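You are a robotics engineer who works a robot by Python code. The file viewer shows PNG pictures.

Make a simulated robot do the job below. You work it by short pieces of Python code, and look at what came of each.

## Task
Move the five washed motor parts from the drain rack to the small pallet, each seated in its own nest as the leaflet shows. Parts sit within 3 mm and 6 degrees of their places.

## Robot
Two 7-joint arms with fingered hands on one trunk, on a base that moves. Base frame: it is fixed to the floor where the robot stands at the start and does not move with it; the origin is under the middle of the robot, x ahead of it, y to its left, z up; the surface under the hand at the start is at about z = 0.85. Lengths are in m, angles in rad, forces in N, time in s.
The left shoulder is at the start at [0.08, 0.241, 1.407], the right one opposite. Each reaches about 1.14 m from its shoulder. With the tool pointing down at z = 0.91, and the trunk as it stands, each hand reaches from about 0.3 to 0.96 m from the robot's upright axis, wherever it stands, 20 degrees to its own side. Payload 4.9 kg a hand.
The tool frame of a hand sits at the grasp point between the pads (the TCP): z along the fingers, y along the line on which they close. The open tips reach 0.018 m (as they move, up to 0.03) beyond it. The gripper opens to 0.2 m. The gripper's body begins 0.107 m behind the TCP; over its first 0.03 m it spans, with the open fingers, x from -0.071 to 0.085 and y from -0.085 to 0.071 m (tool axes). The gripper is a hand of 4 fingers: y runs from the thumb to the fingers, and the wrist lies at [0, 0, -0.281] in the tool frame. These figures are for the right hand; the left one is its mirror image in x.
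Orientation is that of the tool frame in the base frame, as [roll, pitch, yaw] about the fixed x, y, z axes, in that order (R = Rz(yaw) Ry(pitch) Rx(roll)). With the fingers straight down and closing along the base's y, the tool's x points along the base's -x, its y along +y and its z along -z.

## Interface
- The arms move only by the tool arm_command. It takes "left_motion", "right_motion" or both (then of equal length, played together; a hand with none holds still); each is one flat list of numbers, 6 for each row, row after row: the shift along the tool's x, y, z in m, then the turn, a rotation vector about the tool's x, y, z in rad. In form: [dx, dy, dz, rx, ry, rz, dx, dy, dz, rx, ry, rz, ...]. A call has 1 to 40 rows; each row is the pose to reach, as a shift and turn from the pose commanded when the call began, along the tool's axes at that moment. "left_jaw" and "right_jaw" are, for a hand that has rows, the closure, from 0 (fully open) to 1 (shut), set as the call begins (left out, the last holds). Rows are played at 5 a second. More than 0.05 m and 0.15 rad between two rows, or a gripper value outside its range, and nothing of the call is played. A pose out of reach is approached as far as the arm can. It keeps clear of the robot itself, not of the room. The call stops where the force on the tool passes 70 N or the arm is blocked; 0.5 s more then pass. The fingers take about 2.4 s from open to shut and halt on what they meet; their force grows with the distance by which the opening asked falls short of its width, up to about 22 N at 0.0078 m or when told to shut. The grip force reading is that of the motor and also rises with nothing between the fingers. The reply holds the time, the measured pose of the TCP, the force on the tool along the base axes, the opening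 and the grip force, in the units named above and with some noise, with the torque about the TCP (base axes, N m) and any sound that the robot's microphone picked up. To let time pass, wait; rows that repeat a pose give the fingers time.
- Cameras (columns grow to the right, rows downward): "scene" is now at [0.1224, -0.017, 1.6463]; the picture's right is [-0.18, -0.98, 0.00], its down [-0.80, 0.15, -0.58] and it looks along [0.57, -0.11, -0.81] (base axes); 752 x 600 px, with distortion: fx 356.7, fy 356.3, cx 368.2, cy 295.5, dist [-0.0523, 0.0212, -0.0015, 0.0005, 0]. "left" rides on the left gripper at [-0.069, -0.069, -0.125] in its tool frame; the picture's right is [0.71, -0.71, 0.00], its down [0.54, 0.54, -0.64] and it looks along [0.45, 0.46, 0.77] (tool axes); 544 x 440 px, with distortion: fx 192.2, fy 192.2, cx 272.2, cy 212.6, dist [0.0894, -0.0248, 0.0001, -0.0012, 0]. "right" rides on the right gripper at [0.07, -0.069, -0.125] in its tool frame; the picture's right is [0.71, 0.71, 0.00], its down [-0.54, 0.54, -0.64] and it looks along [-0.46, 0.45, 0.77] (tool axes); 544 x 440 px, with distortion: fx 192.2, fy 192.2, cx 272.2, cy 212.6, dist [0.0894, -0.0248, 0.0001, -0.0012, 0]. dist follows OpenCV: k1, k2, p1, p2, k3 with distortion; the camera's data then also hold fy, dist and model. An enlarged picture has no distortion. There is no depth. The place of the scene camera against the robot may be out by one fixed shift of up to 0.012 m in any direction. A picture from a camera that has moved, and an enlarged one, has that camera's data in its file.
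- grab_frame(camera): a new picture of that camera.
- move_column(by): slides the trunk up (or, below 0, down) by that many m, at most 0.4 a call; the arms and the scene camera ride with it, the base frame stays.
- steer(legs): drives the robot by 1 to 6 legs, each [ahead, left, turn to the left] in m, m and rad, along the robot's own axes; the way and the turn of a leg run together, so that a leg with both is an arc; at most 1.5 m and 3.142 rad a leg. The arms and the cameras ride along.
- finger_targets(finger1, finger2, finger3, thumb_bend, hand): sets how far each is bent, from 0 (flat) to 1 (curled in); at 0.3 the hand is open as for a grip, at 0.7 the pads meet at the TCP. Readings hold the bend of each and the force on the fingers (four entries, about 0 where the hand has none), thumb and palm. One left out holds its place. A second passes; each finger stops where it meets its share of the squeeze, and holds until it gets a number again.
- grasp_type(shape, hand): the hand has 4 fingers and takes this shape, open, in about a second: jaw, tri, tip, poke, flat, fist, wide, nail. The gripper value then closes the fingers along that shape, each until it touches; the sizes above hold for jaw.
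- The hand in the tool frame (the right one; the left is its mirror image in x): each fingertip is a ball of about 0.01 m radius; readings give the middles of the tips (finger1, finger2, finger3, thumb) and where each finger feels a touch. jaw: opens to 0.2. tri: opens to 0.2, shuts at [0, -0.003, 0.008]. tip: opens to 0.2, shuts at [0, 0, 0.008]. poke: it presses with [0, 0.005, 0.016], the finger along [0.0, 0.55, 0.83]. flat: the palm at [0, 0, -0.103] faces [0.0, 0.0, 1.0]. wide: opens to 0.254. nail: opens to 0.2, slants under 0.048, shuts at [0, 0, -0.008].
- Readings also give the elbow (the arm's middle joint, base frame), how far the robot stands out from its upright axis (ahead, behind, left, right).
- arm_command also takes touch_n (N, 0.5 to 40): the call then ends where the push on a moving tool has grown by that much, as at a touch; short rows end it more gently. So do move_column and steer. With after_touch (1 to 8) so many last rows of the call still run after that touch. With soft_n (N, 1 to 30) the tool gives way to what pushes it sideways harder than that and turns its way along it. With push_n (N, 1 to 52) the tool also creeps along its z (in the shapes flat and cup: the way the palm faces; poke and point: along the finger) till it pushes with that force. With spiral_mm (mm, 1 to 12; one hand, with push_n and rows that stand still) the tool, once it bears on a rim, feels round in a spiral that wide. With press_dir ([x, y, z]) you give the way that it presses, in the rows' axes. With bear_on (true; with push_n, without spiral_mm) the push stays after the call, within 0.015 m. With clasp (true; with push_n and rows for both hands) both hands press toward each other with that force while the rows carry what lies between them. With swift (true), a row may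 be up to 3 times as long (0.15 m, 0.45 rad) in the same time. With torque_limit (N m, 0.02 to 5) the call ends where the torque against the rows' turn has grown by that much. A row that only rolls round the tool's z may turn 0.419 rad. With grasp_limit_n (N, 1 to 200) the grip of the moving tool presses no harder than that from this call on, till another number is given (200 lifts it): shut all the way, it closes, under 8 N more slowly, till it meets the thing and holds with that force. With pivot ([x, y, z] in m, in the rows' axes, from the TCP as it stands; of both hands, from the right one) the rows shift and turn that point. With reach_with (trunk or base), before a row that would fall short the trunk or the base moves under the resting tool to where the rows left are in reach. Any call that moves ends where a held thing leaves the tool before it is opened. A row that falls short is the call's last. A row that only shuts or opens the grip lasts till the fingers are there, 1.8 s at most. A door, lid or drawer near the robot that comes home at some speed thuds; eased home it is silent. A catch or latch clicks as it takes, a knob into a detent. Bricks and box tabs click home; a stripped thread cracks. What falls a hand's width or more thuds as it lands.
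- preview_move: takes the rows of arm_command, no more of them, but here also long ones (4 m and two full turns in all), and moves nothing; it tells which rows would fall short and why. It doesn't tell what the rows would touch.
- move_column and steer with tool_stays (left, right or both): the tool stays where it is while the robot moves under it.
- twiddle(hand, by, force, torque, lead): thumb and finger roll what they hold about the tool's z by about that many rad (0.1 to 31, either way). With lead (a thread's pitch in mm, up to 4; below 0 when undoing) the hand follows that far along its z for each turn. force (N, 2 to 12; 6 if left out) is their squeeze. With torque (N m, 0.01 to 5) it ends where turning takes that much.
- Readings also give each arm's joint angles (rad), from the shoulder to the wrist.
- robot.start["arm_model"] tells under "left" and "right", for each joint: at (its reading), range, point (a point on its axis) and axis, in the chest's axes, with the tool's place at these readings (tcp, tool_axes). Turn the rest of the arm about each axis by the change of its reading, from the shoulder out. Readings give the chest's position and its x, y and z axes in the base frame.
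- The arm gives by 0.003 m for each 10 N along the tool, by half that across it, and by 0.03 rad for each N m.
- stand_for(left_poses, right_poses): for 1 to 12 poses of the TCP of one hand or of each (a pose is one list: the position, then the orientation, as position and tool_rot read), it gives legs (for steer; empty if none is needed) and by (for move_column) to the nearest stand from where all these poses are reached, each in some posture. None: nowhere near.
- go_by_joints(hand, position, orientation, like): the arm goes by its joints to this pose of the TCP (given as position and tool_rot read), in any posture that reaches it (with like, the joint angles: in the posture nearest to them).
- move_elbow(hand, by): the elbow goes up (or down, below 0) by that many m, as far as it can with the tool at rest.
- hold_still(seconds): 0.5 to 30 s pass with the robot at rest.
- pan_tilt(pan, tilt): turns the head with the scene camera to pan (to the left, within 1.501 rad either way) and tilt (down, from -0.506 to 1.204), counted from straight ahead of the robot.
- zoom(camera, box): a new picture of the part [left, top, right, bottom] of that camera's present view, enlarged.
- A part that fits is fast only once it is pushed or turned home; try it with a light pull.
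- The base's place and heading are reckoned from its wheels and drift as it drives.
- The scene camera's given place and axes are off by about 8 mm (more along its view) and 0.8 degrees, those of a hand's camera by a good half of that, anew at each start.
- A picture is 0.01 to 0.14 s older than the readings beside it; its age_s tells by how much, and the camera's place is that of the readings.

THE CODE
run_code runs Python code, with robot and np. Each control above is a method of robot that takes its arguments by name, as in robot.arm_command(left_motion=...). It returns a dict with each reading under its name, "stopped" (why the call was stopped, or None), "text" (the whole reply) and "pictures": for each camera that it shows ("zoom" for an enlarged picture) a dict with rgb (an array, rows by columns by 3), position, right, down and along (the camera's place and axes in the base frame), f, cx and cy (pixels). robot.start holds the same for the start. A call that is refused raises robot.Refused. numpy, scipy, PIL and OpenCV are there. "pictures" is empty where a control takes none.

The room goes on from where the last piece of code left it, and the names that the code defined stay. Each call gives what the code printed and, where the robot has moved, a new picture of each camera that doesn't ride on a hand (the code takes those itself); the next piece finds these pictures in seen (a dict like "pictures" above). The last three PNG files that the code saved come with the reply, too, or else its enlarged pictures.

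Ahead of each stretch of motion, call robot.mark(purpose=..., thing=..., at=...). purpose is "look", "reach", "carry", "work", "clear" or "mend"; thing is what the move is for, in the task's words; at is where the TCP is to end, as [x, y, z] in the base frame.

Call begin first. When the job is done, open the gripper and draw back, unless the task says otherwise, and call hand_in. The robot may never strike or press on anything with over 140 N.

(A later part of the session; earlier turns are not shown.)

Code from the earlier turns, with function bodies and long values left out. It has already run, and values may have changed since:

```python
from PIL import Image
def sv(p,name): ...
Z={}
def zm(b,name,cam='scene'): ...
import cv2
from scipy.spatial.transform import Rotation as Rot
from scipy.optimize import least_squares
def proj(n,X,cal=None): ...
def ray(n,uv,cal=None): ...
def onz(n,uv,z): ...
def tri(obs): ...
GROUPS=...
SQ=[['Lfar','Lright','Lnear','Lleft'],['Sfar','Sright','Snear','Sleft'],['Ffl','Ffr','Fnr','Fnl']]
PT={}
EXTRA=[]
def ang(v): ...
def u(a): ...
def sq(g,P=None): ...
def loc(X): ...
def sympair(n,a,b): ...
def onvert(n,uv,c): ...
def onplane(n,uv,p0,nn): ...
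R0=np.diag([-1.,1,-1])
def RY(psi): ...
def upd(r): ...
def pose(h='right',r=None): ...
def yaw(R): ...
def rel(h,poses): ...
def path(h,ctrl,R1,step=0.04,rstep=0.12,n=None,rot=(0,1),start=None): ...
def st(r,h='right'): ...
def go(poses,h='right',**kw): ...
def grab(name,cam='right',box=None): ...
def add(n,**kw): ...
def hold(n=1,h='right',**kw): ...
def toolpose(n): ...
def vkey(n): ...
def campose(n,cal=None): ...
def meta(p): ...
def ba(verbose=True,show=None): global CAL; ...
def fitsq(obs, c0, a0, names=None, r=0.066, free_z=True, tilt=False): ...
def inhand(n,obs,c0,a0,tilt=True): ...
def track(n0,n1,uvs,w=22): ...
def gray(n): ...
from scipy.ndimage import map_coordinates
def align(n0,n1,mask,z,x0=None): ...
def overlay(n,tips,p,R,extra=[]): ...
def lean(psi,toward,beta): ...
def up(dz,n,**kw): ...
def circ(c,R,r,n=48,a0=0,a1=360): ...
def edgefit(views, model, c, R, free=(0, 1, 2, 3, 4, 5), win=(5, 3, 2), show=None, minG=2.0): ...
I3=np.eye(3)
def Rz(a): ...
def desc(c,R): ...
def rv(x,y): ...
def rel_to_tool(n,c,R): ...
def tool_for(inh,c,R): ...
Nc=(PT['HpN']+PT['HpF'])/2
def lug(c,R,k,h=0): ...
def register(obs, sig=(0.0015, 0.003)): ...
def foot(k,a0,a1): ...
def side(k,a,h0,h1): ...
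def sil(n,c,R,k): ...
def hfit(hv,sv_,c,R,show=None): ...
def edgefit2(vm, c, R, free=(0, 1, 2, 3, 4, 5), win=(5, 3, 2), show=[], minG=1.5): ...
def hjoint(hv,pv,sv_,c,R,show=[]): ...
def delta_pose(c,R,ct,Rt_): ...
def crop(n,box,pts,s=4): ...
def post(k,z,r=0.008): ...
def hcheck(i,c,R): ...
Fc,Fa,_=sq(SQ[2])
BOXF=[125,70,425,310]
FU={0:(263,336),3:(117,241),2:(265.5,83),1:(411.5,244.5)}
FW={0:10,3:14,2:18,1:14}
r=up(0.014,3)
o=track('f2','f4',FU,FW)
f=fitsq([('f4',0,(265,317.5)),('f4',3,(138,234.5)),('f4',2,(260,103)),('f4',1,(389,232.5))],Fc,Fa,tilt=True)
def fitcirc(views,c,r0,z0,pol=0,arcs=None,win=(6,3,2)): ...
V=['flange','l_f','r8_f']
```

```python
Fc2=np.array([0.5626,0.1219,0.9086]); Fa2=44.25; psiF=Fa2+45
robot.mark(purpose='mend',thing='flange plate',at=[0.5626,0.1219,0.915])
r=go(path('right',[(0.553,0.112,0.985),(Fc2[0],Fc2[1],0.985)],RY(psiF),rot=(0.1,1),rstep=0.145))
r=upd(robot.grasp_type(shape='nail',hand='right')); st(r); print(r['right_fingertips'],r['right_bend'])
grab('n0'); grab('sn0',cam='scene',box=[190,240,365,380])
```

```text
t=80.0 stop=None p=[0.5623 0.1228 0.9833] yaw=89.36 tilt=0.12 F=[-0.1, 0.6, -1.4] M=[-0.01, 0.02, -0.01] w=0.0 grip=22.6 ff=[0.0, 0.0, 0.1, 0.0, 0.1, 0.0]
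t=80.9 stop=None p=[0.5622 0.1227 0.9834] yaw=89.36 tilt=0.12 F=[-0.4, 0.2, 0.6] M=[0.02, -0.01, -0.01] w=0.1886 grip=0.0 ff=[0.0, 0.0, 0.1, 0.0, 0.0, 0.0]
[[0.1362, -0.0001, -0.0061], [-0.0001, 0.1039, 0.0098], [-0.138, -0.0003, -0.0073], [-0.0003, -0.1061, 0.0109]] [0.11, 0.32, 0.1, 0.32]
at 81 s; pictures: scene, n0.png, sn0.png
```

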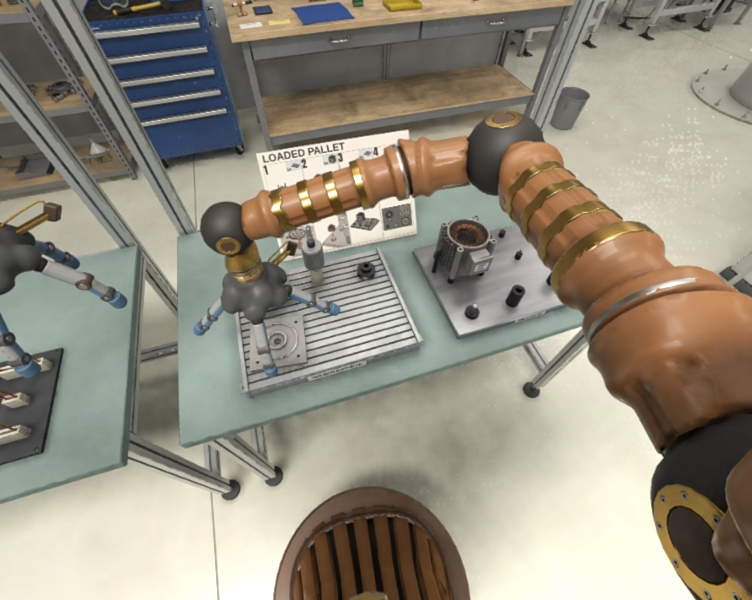

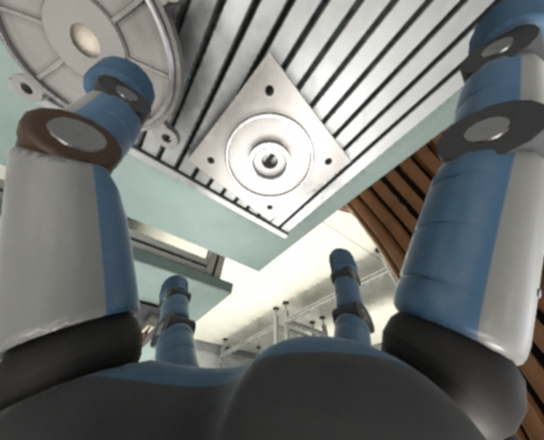

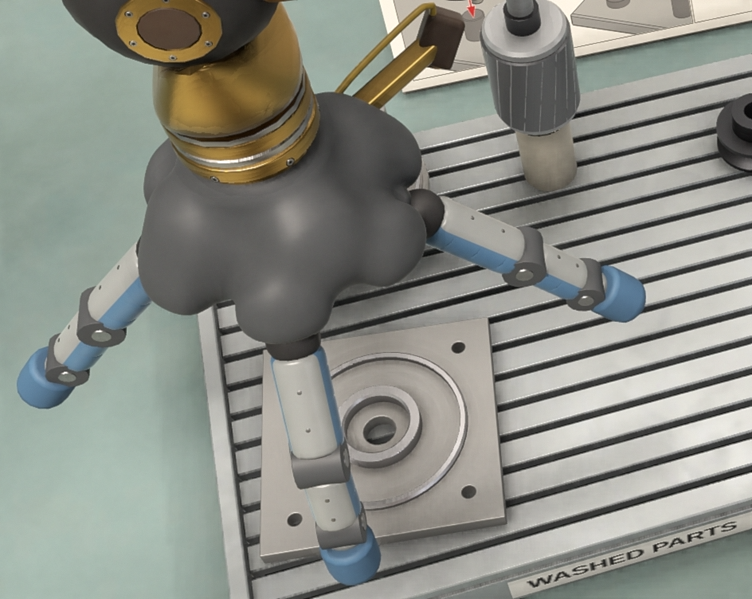

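```python
grab('n0z',box=[185,50,355,230])
MF=[circ([0,0,0.0088],I3,0.0237,50)+(-1,),circ([0,0,0.0088],I3,0.019,50)+(1,)]
for k in range(4):
    MF.append(circ(0.066*u(90*k),I3,0.0036,20)+(1,))
    tt=np.linspace(-0.058,0.058,24); MF.append((0.0648*u(90*k+45)+tt[:,None]*u(90*k+135),np.tile(u(90*k+135),(24,1)),0))
c,R=edgefit2({'n0z':(MF,1),'sn0':(MF,1)},Fc2,Rz(Fa2),free=(0,1,5),win=(6,3,2))
Fc2=c.copy(); Fa2=ang(R[:,0]); psiF=Fa2+45
r=go(path('right',[(c[0],c[1],0.935)],RY(psiF),n=10),right_jaw=0.73); print(r['right_fingertips'],r['right_bend'])
grab('n1'); grab('sn1',cam='scene',box=[215,275,340,385])
```

```text
c=[0.5622 0.1223 0.9086] a=44.25 tilt=[0. 0.] [('n0z', 262, 0.54), ('sn0', 221, 0.47)]
t=83.6 stop=None p=[0.5633 0.123  0.9355] yaw=89.30 tilt=0.27 F=[-1.1, 0.1, -0.2] M=[0.03, -0.01, 0.02] w=0.0574 grip=1.0 ff=[0.1, 0.0, 0.0, 0.0, 0.0, 0.0]
[[0.1458, -0.0003, -0.0117], [-0.0007, 0.0353, -0.0044], [-0.1462, -0.0009, -0.0129], [-0.0006, -0.0391, 0.0011]] [0.0, 0.63, 0.0, 0.54]
at 84 s; pictures: scene, n0z.png, n1.png, sn1.png
```

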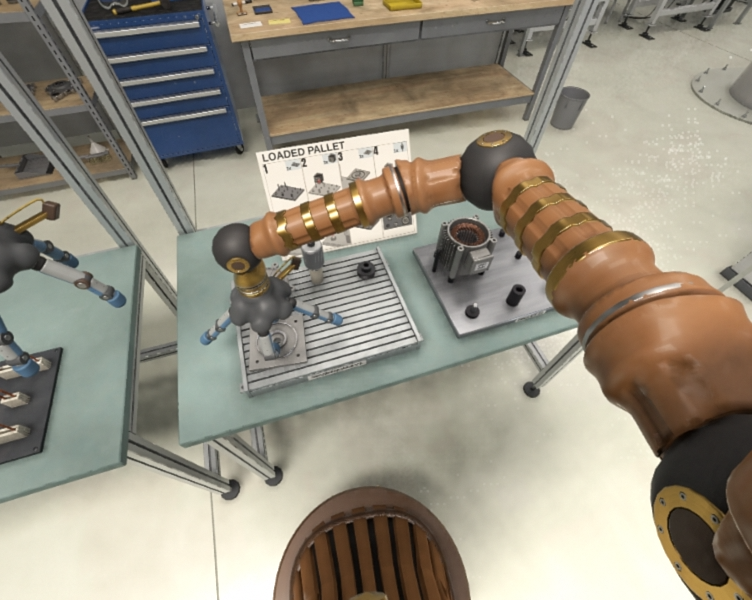

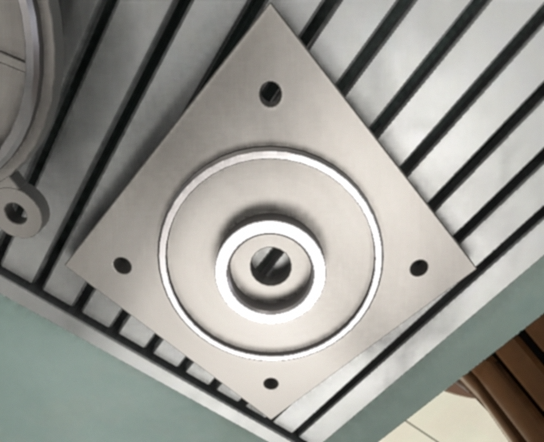

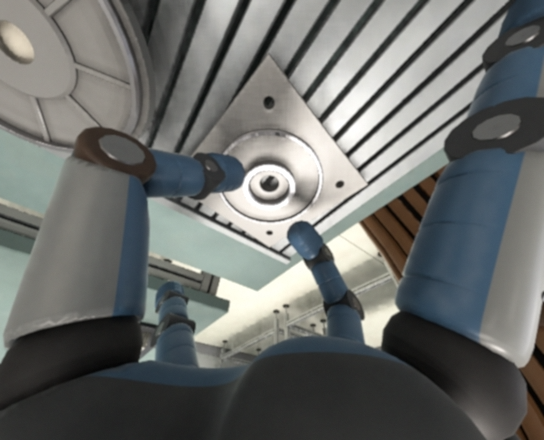

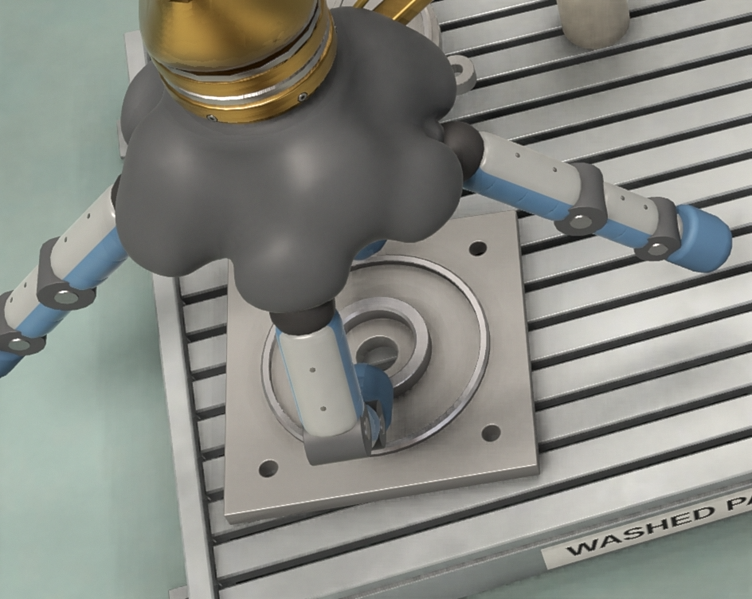

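```python
r=go(path('right',[(Fc2[0],Fc2[1],0.926)],RY(psiF),n=3),right_jaw=0.765); print(r['right_fingertips'],r['right_bend'])
_=grab('n2',box=[190,125,370,280])
```

```text
t=84.7 stop=None p=[0.5607 0.1216 0.9261] yaw=89.30 tilt=0.34 F=[-0.6, -0.7, -0.1] M=[0.02, 0.0, 0.0] w=0.047 grip=0.0 ff=[0.0, 0.0, 0.0, 0.0, 0.0, 0.0]
[[0.1444, -0.0003, -0.0109], [0.0004, 0.0324, -0.0077], [-0.1432, -0.0003, -0.0111], [0.0, -0.0338, -0.0062]] [0.0, 0.67, 0.0, 0.55]
at 85 s; pictures: scene, n2.png
```

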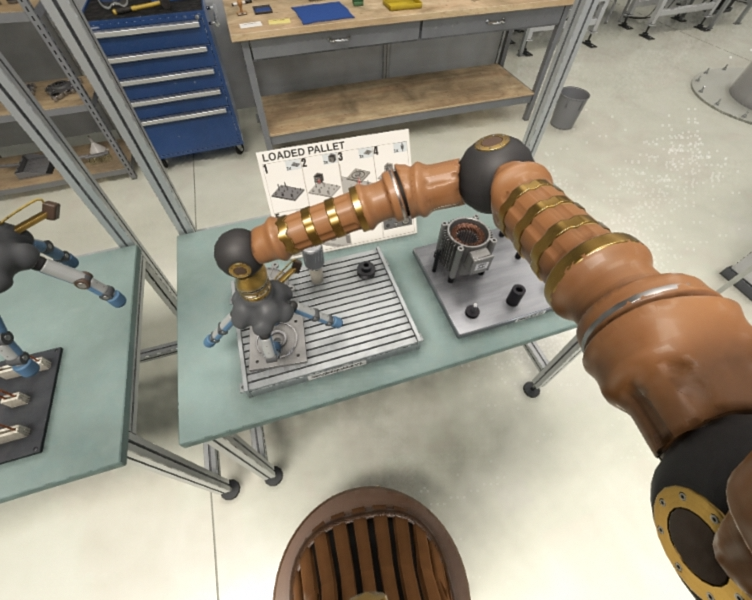

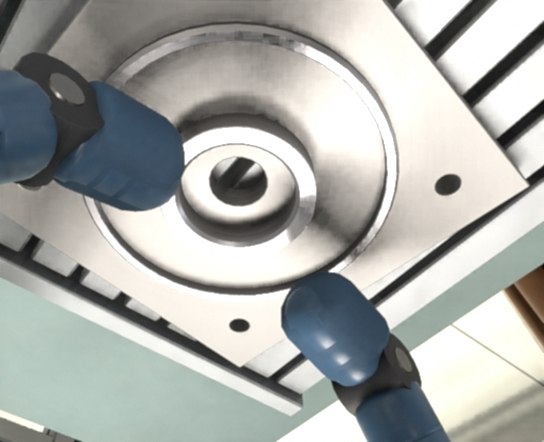

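```python
g=np.array([Fc2[0]-0.0008,Fc2[1]])
r=go([(np.r_[g,z],RY(psiF)) for z in np.arange(0.924,0.892,-0.003)],right_jaw=0.738,touch_n=3); print(r['right_fingertips'],r.get('right_touch'))
_=grab('n3',box=[190,125,370,280])
```

```text
t=87.1 stop=stopped in row 9 (right hand): the force on the tool changed by as much as was asked; the commanded pose now lies on the row's line, as far along as the tool got p=[0.5623 0.1227 0.9063] yaw=89.30 tilt=0.31 F=[0.1, -0.4, 1.0] M=[-0.01, -0.02, 0.04] w=0.0521 grip=0.1 ff=[0.0, 0.2, 0.0, 0.0, 0.4, 0.0]
[[0.1439, -0.0007, -0.0118], [0.0, 0.0364, -0.0049], [-0.1452, 0.0005, -0.0128], [0.0001, -0.0357, -0.0047]] [None, None, None, [0.0028, -0.03, 0.005]]
at 87 s; pictures: scene, n3.png
```

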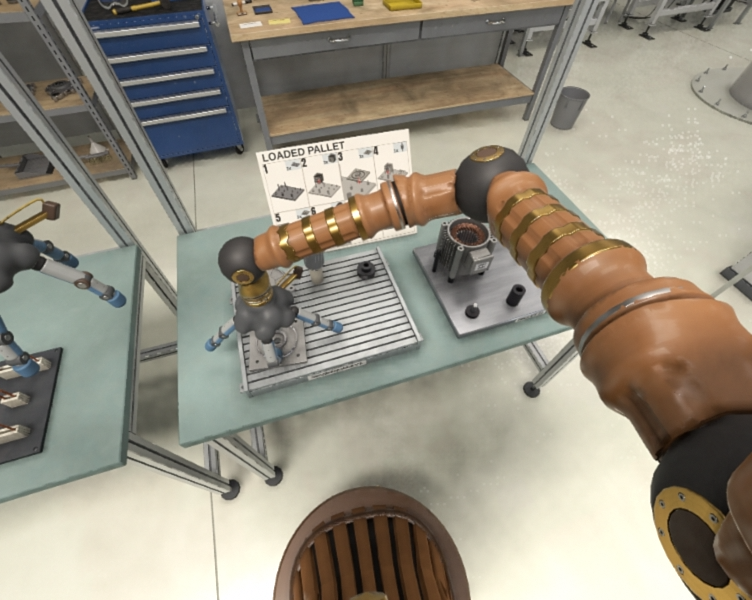

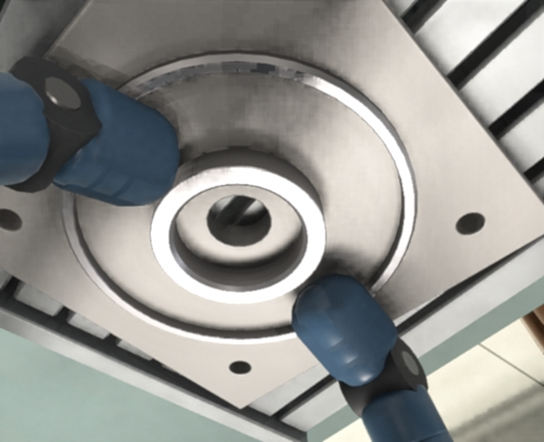

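```python
r=hold(4,push_n=12); print(r['right_fingertips'],r.get('right_touch'))
r=hold(5,right_jaw=1.0,push_n=12); print(r['right_fingertips'],r.get('right_touch'))
_=grab('n4',box=BOXF)
```

```text
t=88.4 stop=None p=[0.5635 0.1222 0.9047] yaw=89.36 tilt=0.35 F=[2.2, 0.9, 11.8] M=[0.0, -0.05, 0.0] w=0.051 grip=0.0 ff=[0.0, 4.1, 0.0, 0.0, 7.6, 0.0]
[[0.1439, -0.0007, -0.0118], [-0.0002, 0.0348, -0.006], [-0.1452, 0.0005, -0.0128], [0.0005, -0.035, -0.0065]] [None, [0.0009, 0.0394, 0.002], None, [0.0025, -0.0312, 0.0042]]
t=89.9 stop=None p=[0.5629 0.122  0.9011] yaw=89.36 tilt=0.23 F=[-0.6, -1.1, 11.2] M=[-0.08, -0.09, 0.01] w=0.0426 grip=22.0 ff=[0.6, 23.1, 0.1, 0.0, 25.3, 0.1]
[[0.1269, -0.0004, 0.0013], [-0.0001, 0.0292, -0.0089], [-0.1247, -0.0005, 0.0005], [-0.0007, -0.0304, -0.0092]] [[0.1269, 0.0, 0.0097], [0.0003, 0.0249, -0.0058], None, [0.0012, -0.029, -0.0064]]
at 90 s; pictures: scene, n4.png
```

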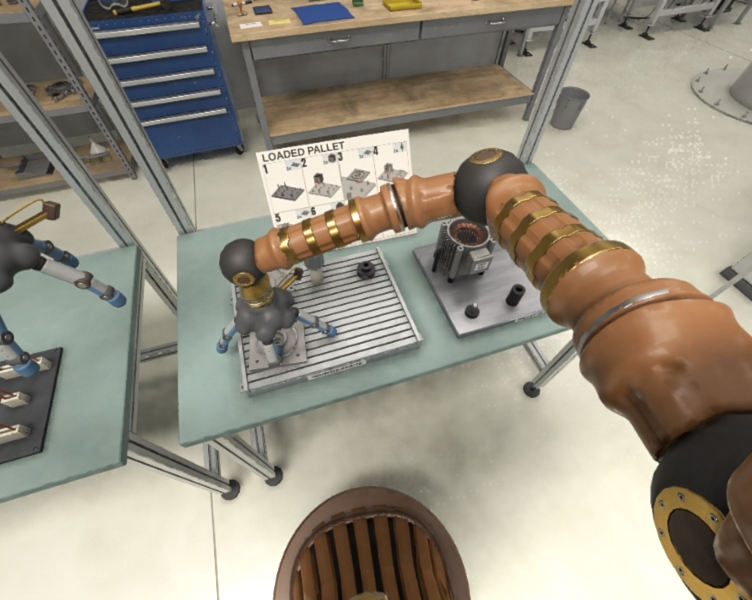

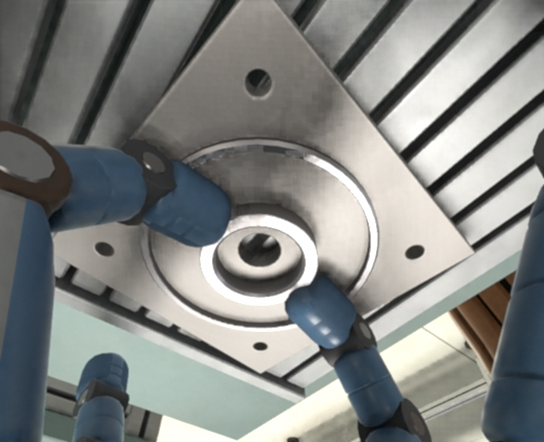

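```python
def fin(n,c,R,model=None,**kw):
    c,R=edgefit2({n:(model or MF,1)},c,R,**kw); a,b=rel_to_tool(n,c,R); print('   in tool',a,'rot',Rot.from_matrix(b@R0).as_rotvec(degrees=True)); return c,R
c,R=fin('n4',Fc2,Rz(Fa2),win=(8,4,2)); INF=rel_to_tool('n4',c,R)
robot.mark(purpose='carry',thing='flange plate',at=[0.776,-0.612,0.902])
r=up(0.014,6); print(r['right_fingertips'],r.get('right_touch'))
grab('n5',box=BOXF); p,Rt=toolpose('n5'); c,R=fin('n5',p+Rt@INF[0],Rt@INF[1],win=(8,4,2))
```

```text
c=[0.5635 0.1231 0.9087] a=44.33 tilt=[0.0347 0.1489] [('n4', 247, 0.29)]
   in tool [ 0.0005 -0.0019 -0.0075] rot [ 0.0093  0.2756 44.9123]
t=91.5 stop=None p=[0.5605 0.124  0.909 ] yaw=89.24 tilt=0.09 F=[-0.4, 1.4, -4.1] M=[-0.02, 0.02, -0.02] w=0.0391 grip=21.9 ff=[0.0, 16.0, 0.0, 0.0, 15.2, 0.0]
[[0.1158, -0.0001, 0.0065], [-0.0001, 0.0278, -0.0081], [-0.1165, -0.0003, 0.0073], [-0.0006, -0.0308, -0.008]] [None, [-0.001, 0.0229, 0.0012], None, [-0.0006, -0.0254, -0.002]]
c=[0.5631 0.1231 0.9125] a=44.50 tilt=[ 0.1015 -4.199 ] [('n5', 235, 0.25)]
   in tool [ 0.0003 -0.0025 -0.0034] rot [ 4.0057 -1.8076 44.8782]
at 91 s; pictures: scene, n5.png
```

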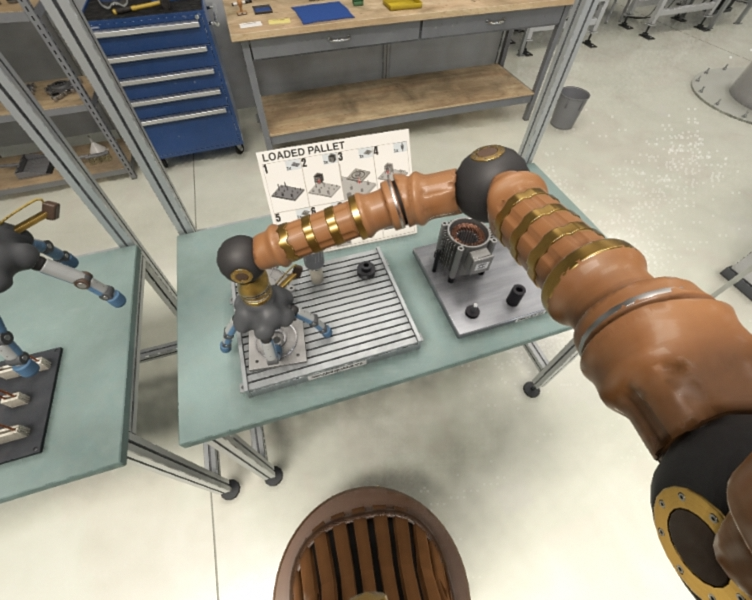

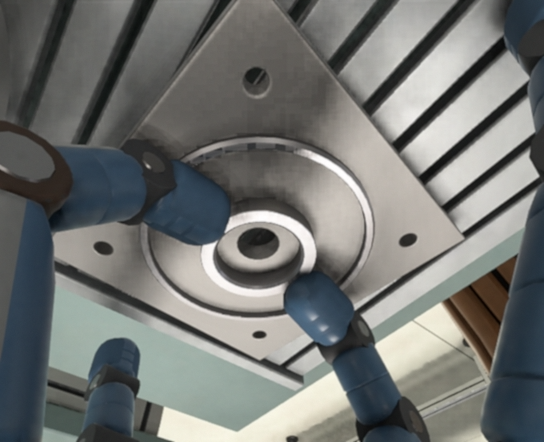

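```python
INF=rel_to_tool('n5',c,R)
r=up(0.006,4); print(r['right_fingertips'],r.get('right_touch'))
grab('n6',box=BOXF); p,Rt=toolpose('n6'); c,R=fin('n6',p+Rt@INF[0],Rt@INF[1],win=(8,4,2))
```

```text
t=92.5 stop=None p=[0.5615 0.1219 0.916 ] yaw=89.24 tilt=0.09 F=[0.4, -0.2, -4.5] M=[0.0, 0.03, 0.01] w=0.0386 grip=21.5 ff=[0.1, 15.7, 0.0, 0.0, 15.4, 0.0]
[[0.1158, -0.0001, 0.0065], [-0.0001, 0.0278, -0.0081], [-0.1165, -0.0003, 0.0073], [-0.0006, -0.0308, -0.008]] [None, [-0.0013, 0.0222, 0.0012], None, [-0.0009, -0.0255, -0.002]]
c=[0.5622 0.1222 0.9191] a=44.46 tilt=[-0.049  -4.3951] [('n6', 234, 0.24)]
   in tool [ 0.0003 -0.0025 -0.0032] rot [ 4.2412 -1.7337 44.8329]
at 93 s; pictures: scene, n6.png
```

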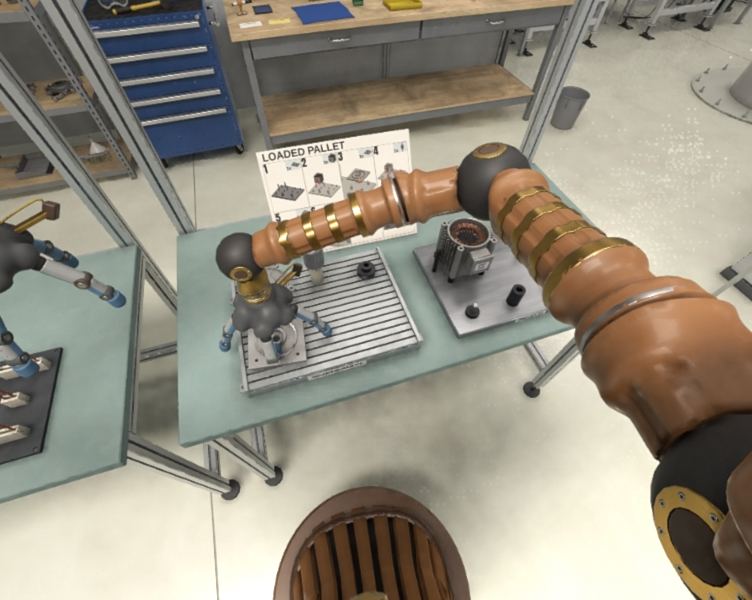

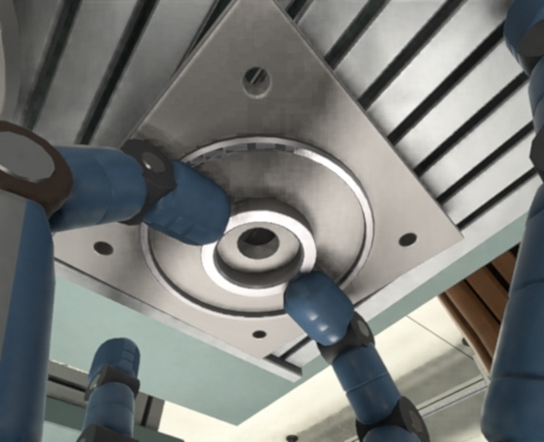

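```python
INF=rel_to_tool('n6',c,R)
r=up(0.0055,3)
if not r['stopped']:
    r=upd(robot.finger_targets(finger1=0.55,finger3=0.55,hand='right')); st(r); print(r['right_fingertips'],r.get('right_touch'),r['right_bend'])
grab('n7',box=BOXF); p,Rt=toolpose('n7'); c,R=fin('n7',p+Rt@INF[0],Rt@INF[1],win=(8,4,2))
```

```text
t=93.4 stop=None p=[0.5626 0.1207 0.9212] yaw=89.24 tilt=0.11 F=[0.0, 0.3, -5.5] M=[-0.02, 0.01, 0.0] w=0.0381 grip=22.0 ff=[0.0, 16.3, 0.0, 0.0, 16.1, 0.1]
t=94.5 stop=None p=[0.5627 0.1209 0.9212] yaw=89.24 tilt=0.11 F=[-0.5, 0.0, -4.6] M=[0.05, 0.02, 0.07] w=0.0746 grip=14.0 ff=[0.1, 12.6, 0.9, 0.0, 14.6, 0.0]
[[0.081, -0.0003, 0.0146], [-0.001, 0.0241, -0.0091], [-0.0825, 0.0002, 0.0163], [0.0002, -0.0293, -0.0084]] [None, [-0.0005, 0.0187, 0.0], [-0.0893, -0.001, 0.0262], [-0.0019, -0.0291, 0.0038]] [0.41, 0.71, 0.4, 0.54]
c=[0.5634 0.1221 0.9245] a=43.81 tilt=[0.4358 1.3559] [('n7', 117, 0.53)]
   in tool [-0.0004 -0.0031 -0.0026] rot [-1.3163  0.1901 45.5236]
at 95 s; pictures: scene, n7.png
```

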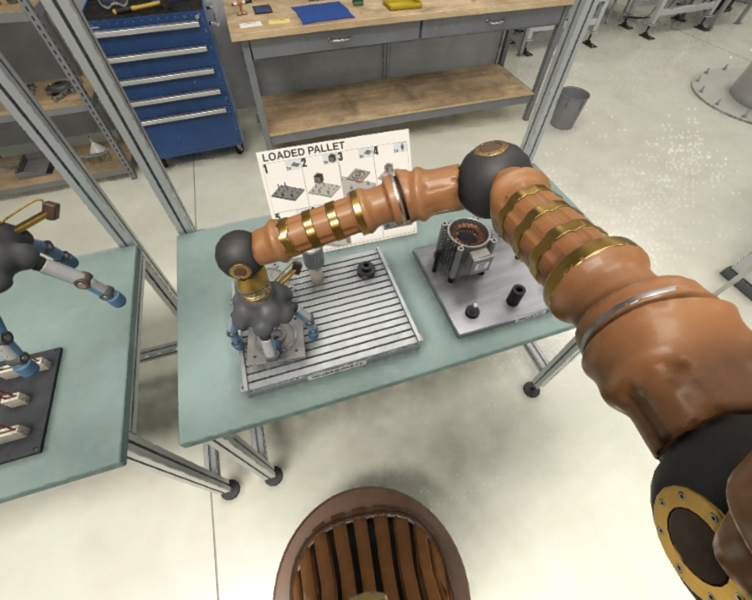

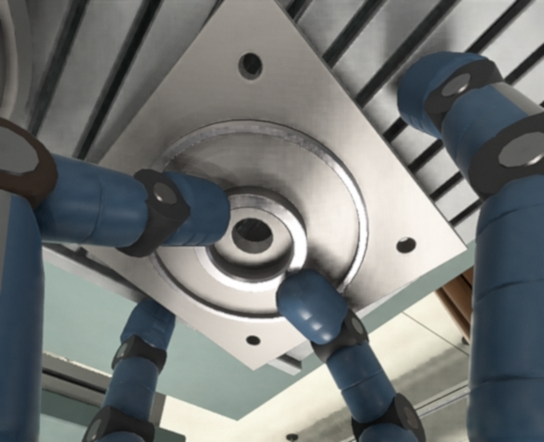

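```python
print(r['text'][r['text'].find('right_position'):])
grab('n7b',box=BOXF); grab('sn7',cam='scene',box=[215,275,340,385])
f=fitsq([('n7b',3,(250,66)),('n7b',2,(406,245)),('n7b',1,(253,341))],c,44.4,tilt=True); print(f)
c,R=fin('n7b',f[0],rv(*f[2])@Rz(f[1]),win=(8,4,2),show=['n7b'])
```

```text
right_position: [0.5627, 0.1209, 0.9212]
right_tool_rot: [3.14, 0.001, -1.584]
right_wrist_force: [-0.5, 0.0, -4.6]
right_mean force: [-0.08, -0.01, -4.75]
right_moment: [0.05, 0.02, 0.07]
right_width: 0.0746
right_grip_force: 14.0
right_shape: fingers
right_bend: [0.41, 0.71, 0.4, 0.54]
right_finger forces: [0.1, 12.6, 0.9, 0.0, 14.6, 0.0]
right_fingertips: [[0.081, -0.0003, 0.0146], [-0.001, 0.0241, -0.0091], [-0.0825, 0.0002, 0.0163], [0.0002, -0.0293, -0.0084]]
right_touch: [-, [-0.0005, 0.0187, 0.0], [-0.0893, -0.001, 0.0262], [-0.0019, -0.0291, 0.0038]]
right_joint angles: [0.173, 1.375, -1.871, 1.681, 1.332, -1.297, -1.559]
right_elbow: [0.5185, -0.2768, 1.3248]
trunk travel left (down, up): [-0.441, 0.399]
robot x, y, heading: [0.0022, -0.0018, -0.002]
stands out: [0.679, 0.3, 0.759, 0.344]
chest position: [0.0068, 0.0039, 1.423]
chest axes: [[1.0, 0.0, -0.0046], [0.0, 1.0, -0.0025], [0.0046, 0.0025, 1.0]]
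head pan, tilt: [-0.185, 0.942]
(array([0.5661, 0.1219, 0.9219]), np.float64(44.170576649256155), array([0.3068, 7.2283]), array([-0.,  0.,  0., -0., -0., -0.]))
c=[0.5661 0.122  0.9218] a=44.27 tilt=[-0.0303  6.8439] [('n7b', 206, 0.27)]
   in tool [-0.0004 -0.0058  0.0001] rot [-6.3058  2.8436 45.2182]
at 95 s; pictures: n7b.png, sn7.png, fit_n7b.png
```

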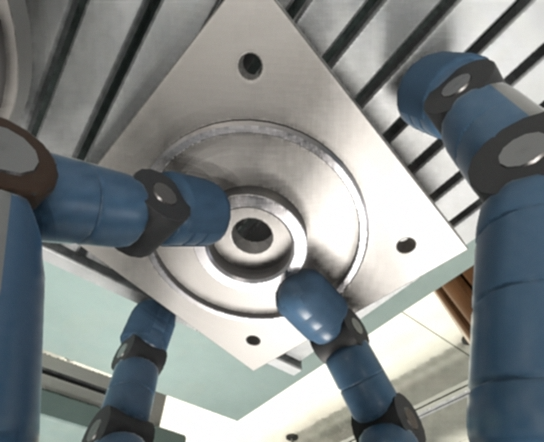

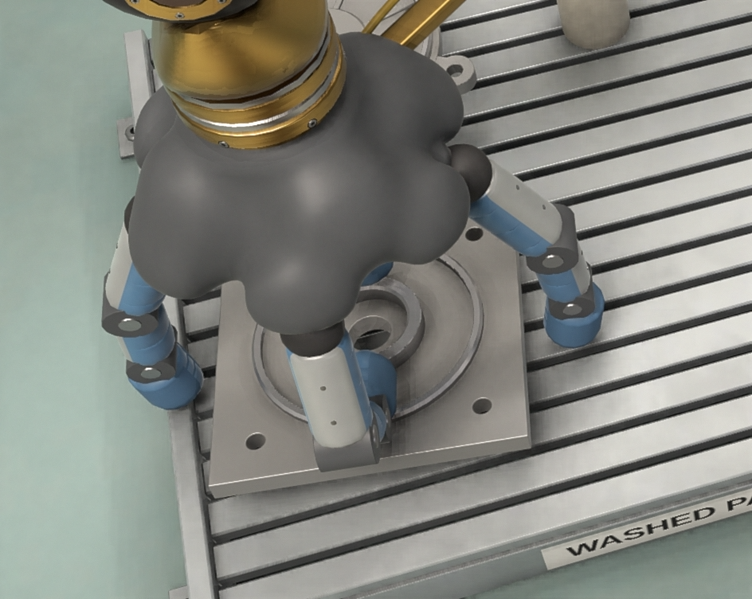

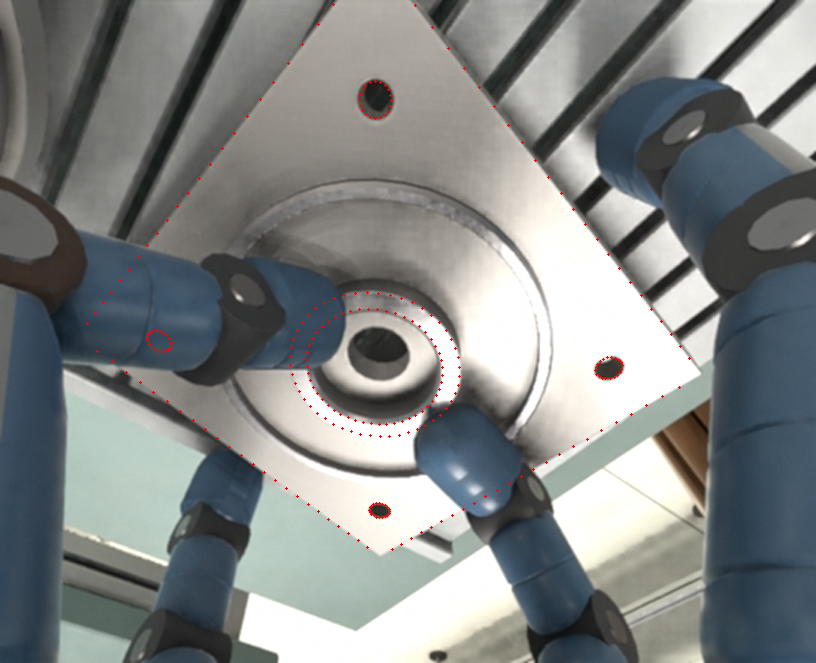

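```python
INF=rel_to_tool('n7b',c,R)
r=up(0.007,5); print(r['right_fingertips'],r.get('right_touch'),r['right_bend'])
if not r['stopped'] and r['right_finger forces'][1]>5:
    r=upd(robot.finger_targets(finger1=0.55,finger3=0.55,hand='right')); st(r); print(r['right_fingertips'],r.get('right_touch'),r['right_bend'])
grab('n8',box=BOXF); p,Rt=toolpose('n8'); c,R=fin('n8',p+Rt@INF[0],Rt@INF[1],win=(10,6,3,2))
```

```text
t=95.8 stop=None p=[0.5622 0.1216 0.9282] yaw=89.24 tilt=0.11 F=[0.2, -0.7, -4.9] M=[-0.02, 0.0, 0.0] w=0.0738 grip=14.1 ff=[0.1, 12.9, 0.0, 0.1, 14.8, 0.1]
[[0.0795, -0.0004, 0.0144], [-0.001, 0.0241, -0.0091], [-0.0814, 0.0004, 0.016], [0.0002, -0.0293, -0.0084]] [None, [0.0001, 0.0169, -0.0003], None, [-0.002, -0.0286, 0.0029]] [0.41, 0.71, 0.41, 0.54]
t=96.7 stop=None p=[0.5622 0.1215 0.928 ] yaw=89.24 tilt=0.09 F=[0.0, 1.1, -5.0] M=[-0.07, 0.01, -0.03] w=0.0655 grip=20.2 ff=[6.8, 12.9, 6.3, 0.0, 15.3, 0.0]
[[0.0709, 0.0006, 0.0156], [-0.0008, 0.024, -0.0106], [-0.0739, -0.0003, 0.0166], [0.0002, -0.0293, -0.0084]] [[0.0641, 0.0001, 0.0159], [0.0004, 0.018, 0.0001], [-0.0659, -0.0004, 0.0157], [-0.0019, -0.0297, 0.0025]] [0.45, 0.71, 0.43, 0.54]
c=[0.5682 0.1223 0.9288] a=44.17 tilt=[-0.1481  7.2411] [('n8', 209, 0.25)]
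   in tool [-0.0004 -0.0064 -0.0003] rot [-6.7239  2.973  45.2754]
at 97 s; pictures: scene, n8.png
```

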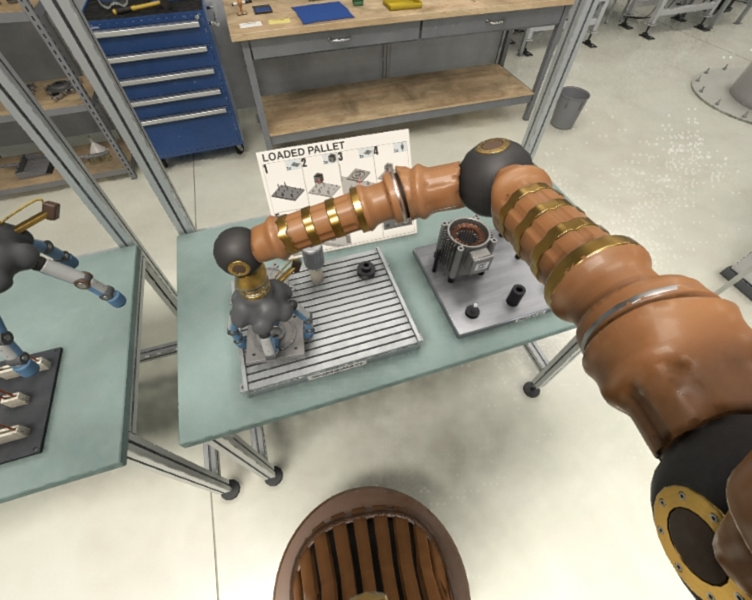

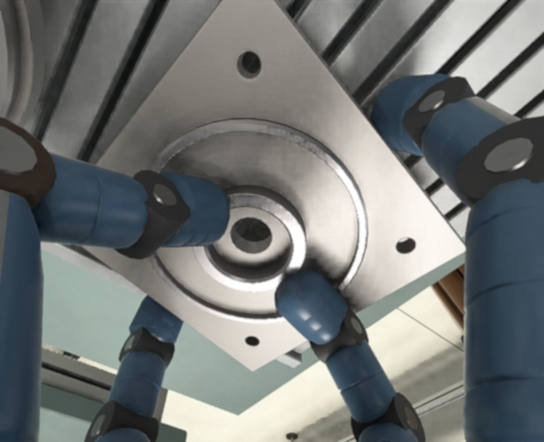

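```python
INF=rel_to_tool('n8',c,R)
r=upd(robot.finger_targets(finger1=0.65,finger3=0.65,hand='right')); st(r); print(r['right_fingertips'],r.get('right_touch'),r['right_bend'])
grab('n9',box=BOXF); p,Rt=toolpose('n9'); c,R=fin('n9',p+Rt@INF[0],Rt@INF[1],win=(10,6,3,2)); INF=rel_to_tool('n9',c,R)
for k,uv in dict(ShPost=(540,484),ShPin=(734,535)).items(): print(k,[onz('s_p2',uv,z) for z in (0.91,0.92,0.93)])
print('post foot',onz('s_p2',(498,541),0.880))
```

```text
t=97.6 stop=None p=[0.5622 0.1215 0.928 ] yaw=89.24 tilt=0.09 F=[-0.1, 0.0, -5.4] M=[-0.01, 0.04, -0.02] w=0.0655 grip=20.4 ff=[7.1, 13.2, 6.0, 0.0, 15.1, 0.1]
[[0.0709, 0.0006, 0.0156], [-0.0008, 0.024, -0.0106], [-0.0739, -0.0003, 0.0166], [0.0002, -0.0293, -0.0084]] [[0.0642, 0.0, 0.0142], [0.0002, 0.0162, -0.0003], [-0.0658, 0.0, 0.016], [-0.0024, -0.0285, 0.0031]] [0.45, 0.71, 0.43, 0.54]
c=[0.5682 0.1224 0.9288] a=44.13 tilt=[-0.1269  7.3022] [('n9', 209, 0.27)]
   in tool [-0.0004 -0.0064 -0.0003] rot [-6.7893  2.9809 45.3272]
ShPost [array([ 0.6284, -0.639 ,  0.91  ]), array([ 0.6216, -0.6304,  0.92  ]), array([ 0.6147, -0.6218,  0.93  ])]
ShPin [array([ 0.5916, -0.6981,  0.91  ]), array([ 0.5853, -0.6887,  0.92  ]), array([ 0.5789, -0.6794,  0.93  ])]
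post foot [ 0.6254 -0.634   0.88  ]
at 98 s; pictures: scene, n9.png
```

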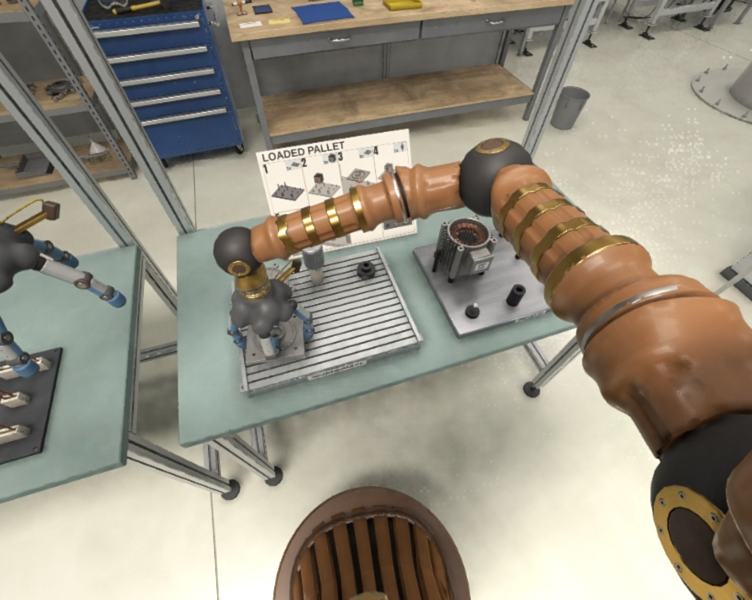

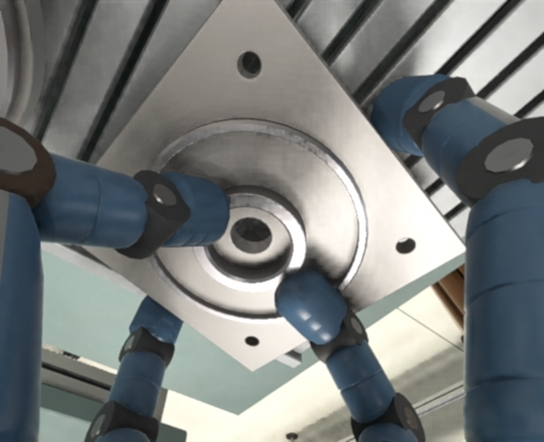

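```python
add('s10',FpN=(699.5,363.5),HpN=(320,496),HsNR=(481,473)); add('s13',FpN=(697.5,324),FsFL=(583,217))
SQ+= [['FpN','FsFL','FpF','FsNR'],['HpN','HsFL','HpF','HsNR']]
GROUPS+=[['HpN','FpN'],['HsNR','FsNR']]
EXTRA.append(lambda P:[(ang(P['FpN']-P['FpF'])-ang(P['HpN']-P['HpF']))/0.1])
ba(show=['HpN','HpF','FpN','FpF','FsFL','FsNR','HsNR','Sleeve','PPin'])
FN=(PT['FpN']+PT['FpF'])/2; FNa=ang(PT['FpN']-PT['FpF'])-180; print(FN,FNa)
grab('n10',box=BOXF); p,Rt=toolpose('n10'); c,R=fin('n10',p+Rt@INF[0],Rt@INF[1]); INF=rel_to_tool('n10',c,R)
pt,Rt=tool_for(INF,np.array([FN[0],FN[1],0.966]),Rz(FNa)); print(pt,yaw(Rt))
p0,_R=pose()
psF=path('right',[(p0[0]-0.004,p0[1]-0.01,pt[2]),(0.515,-0.10,pt[2]),(0.495,-0.42,pt[2]),(0.56,-0.62,pt[2]),pt],Rt,step=0.034,rot=(0.02,0.9))
print(len(psF),min(np.linalg.norm(p[:2]-Nc[:2]) for p,_ in psF),robot.preview_move(right_motion=rel('right',psF))['text'])
print(np.round([np.r_[p,yaw(R)] for p,R in psF],3)[::2])
```

```text
cost 32.32487874329239
scene [-0.0004  0.0002  0.0115 -0.0041  0.0009  0.0043]
left [-0.0012  0.0021  0.0093 -0.     -0.0012  0.0011]
right [ 0.0022  0.0037 -0.0021  0.0035  0.0007 -0.008 ]
HpN [ 0.6766 -0.3492  0.9165] sd [0.9 0.6 2.5] {}
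HpF [ 0.7806 -0.4306  0.9165] sd [1.1 0.7 2.5] {}
HsNR [ 0.688  -0.4419  0.8995] sd [1.1 0.7 2.6] {}
RodL [ 0.72   -0.3147  0.9643] sd [0.9 0.7 2.5] {'s_p1': [0.2, -0.8]}
FsFL [ 0.8159 -0.559   0.8992] sd [1.4 0.9 2.6] {'r_p3': [-1.8, 1.5]}
FpN [ 0.7234 -0.5704  0.9166] sd [1.4 0.8 2.6] {'r_p3': [0.8, -0.6]}
FsNR [ 0.7346 -0.6631  0.8994] sd [1.6 0.8 2.6] {}
Sleeve [ 0.579  -0.4885  0.9352] sd [1.1 0.8 2.6] {}
PPin [ 0.5653 -0.3691  0.9203] sd [1.  0.7 2.6] {}
Pul [ 0.7347 -0.1243  0.9304] sd [1.  0.7 2.7] {'r_h': [0.1, -0.9]}
Sright [0.687  0.0752 0.9395] sd [0.9 0.7 2.7] {'r_h': [0.5, 1.3]}
HsFL [ 0.7692 -0.338   0.8994] sd [0.9 0.7 2.6] {'r_p1': [0.0, 0.7]}
FpF [ 0.8272 -0.6517  0.9166] sd [1.6 0.9 2.6] {}
[ 0.7753 -0.611   0.9166] -38.057861424895634
c=[0.5682 0.1224 0.9288] a=44.12 tilt=[-0.1528  7.3015] [('n10', 208, 0.26)]
   in tool [-0.0004 -0.0063 -0.0003] rot [-6.778   3.0055 45.3337]
[ 0.7741 -0.6049  0.9649] 7.327561078885426
36 0.2168960537660669 every row is in reach
right fingertips at the last pose, as now bent (base frame): [[0.702, -0.615, 0.95], [0.77, -0.579, 0.972], [0.846, -0.597, 0.95], [0.776, -0.633, 0.977]]
[[ 0.562  0.12   0.932 89.243]
 [ 0.558  0.107  0.947 88.955]
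 [ 0.551  0.075  0.959 86.959]
 [ 0.541  0.027  0.965 83.453]
 [ 0.529 -0.035  0.965 77.985]
 [ 0.52  -0.1    0.965 71.289]
 [ 0.512 -0.166  0.965 63.852]
 [ 0.507 -0.232  0.965 55.925]
 [ 0.503 -0.299  0.965 47.76 ]
 [ 0.503 -0.365  0.965 39.61 ]
 [ 0.508 -0.431  0.965 31.728]
 [ 0.521 -0.496  0.965 24.365]
 [ 0.548 -0.556  0.965 17.777]
 [ 0.604 -0.591  0.965 12.214]
 [ 0.665 -0.604  0.965  8.095]
 [ 0.715 -0.607  0.965  7.328]
 [ 0.75  -0.606  0.965  7.328]
 [ 0.77  -0.605  0.965  7.328]]
at 98 s; pictures: scene, n10.png
```

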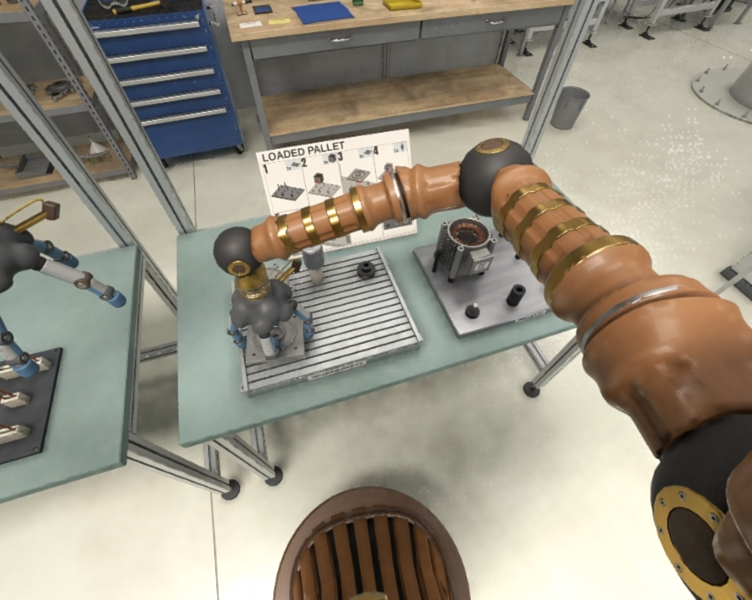

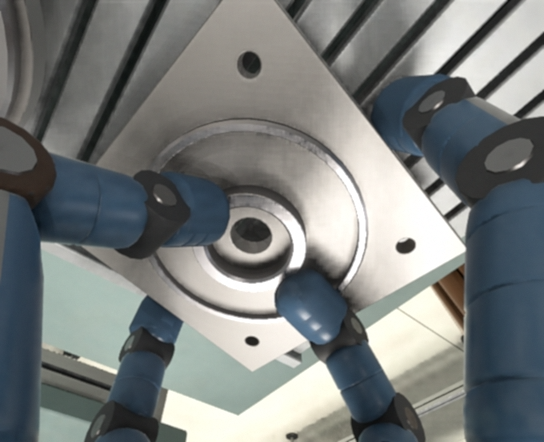

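```python
robot.mark(purpose='carry',thing='flange plate',at=[float(pt[0]),float(pt[1]),0.908])
r=go(psF); print(r['right_fingertips'],r.get('right_touch'))
grab('n11',box=BOXF); grab('r12'); grab('sn11',cam='scene',box=[470,190,595,290])
p,Rt=toolpose('n11'); c,R=fin('n11',p+Rt@INF[0],Rt@INF[1],win=(10,6,3,2))
for k in ['FpN','FsNR','FsFL','FpF','Sleeve']: print(k,proj('sn11',PT[k]))
```

```text
t=105.3 stop=None p=[ 0.771  -0.605   0.9649] yaw=7.47 tilt=7.43 F=[0.3, -0.4, -5.3] M=[0.0, 0.03, -0.01] w=0.0651 grip=20.2 ff=[6.7, 13.6, 6.0, 0.0, 13.6, 0.0]
[[0.0709, 0.0006, 0.0156], [-0.0008, 0.024, -0.0106], [-0.0739, -0.0003, 0.0166], [0.0002, -0.0293, -0.0084]] [[0.0631, 0.0002, 0.0149], [0.0001, 0.0169, -0.0011], [-0.0672, -0.0002, 0.0159], [-0.0011, -0.0295, 0.0025]]
c=[ 0.7721 -0.6112  0.9653] a=-37.71 tilt=[0.2593 0.2155] [('n11', 174, 0.34)]
   in tool [-0.0005 -0.0068 -0.0003] rot [-7.0621  3.2281 45.1057]
FpN [[302.8483 353.9718]]
FsNR [[455.6374 335.2442]]
FsFL [[191.7828 249.5985]]
FpF [[363.0506 185.3611]]
Sleeve [[285.929  593.9385]]
at 105 s; pictures: scene, n11.png, r12.png, sn11.png
```

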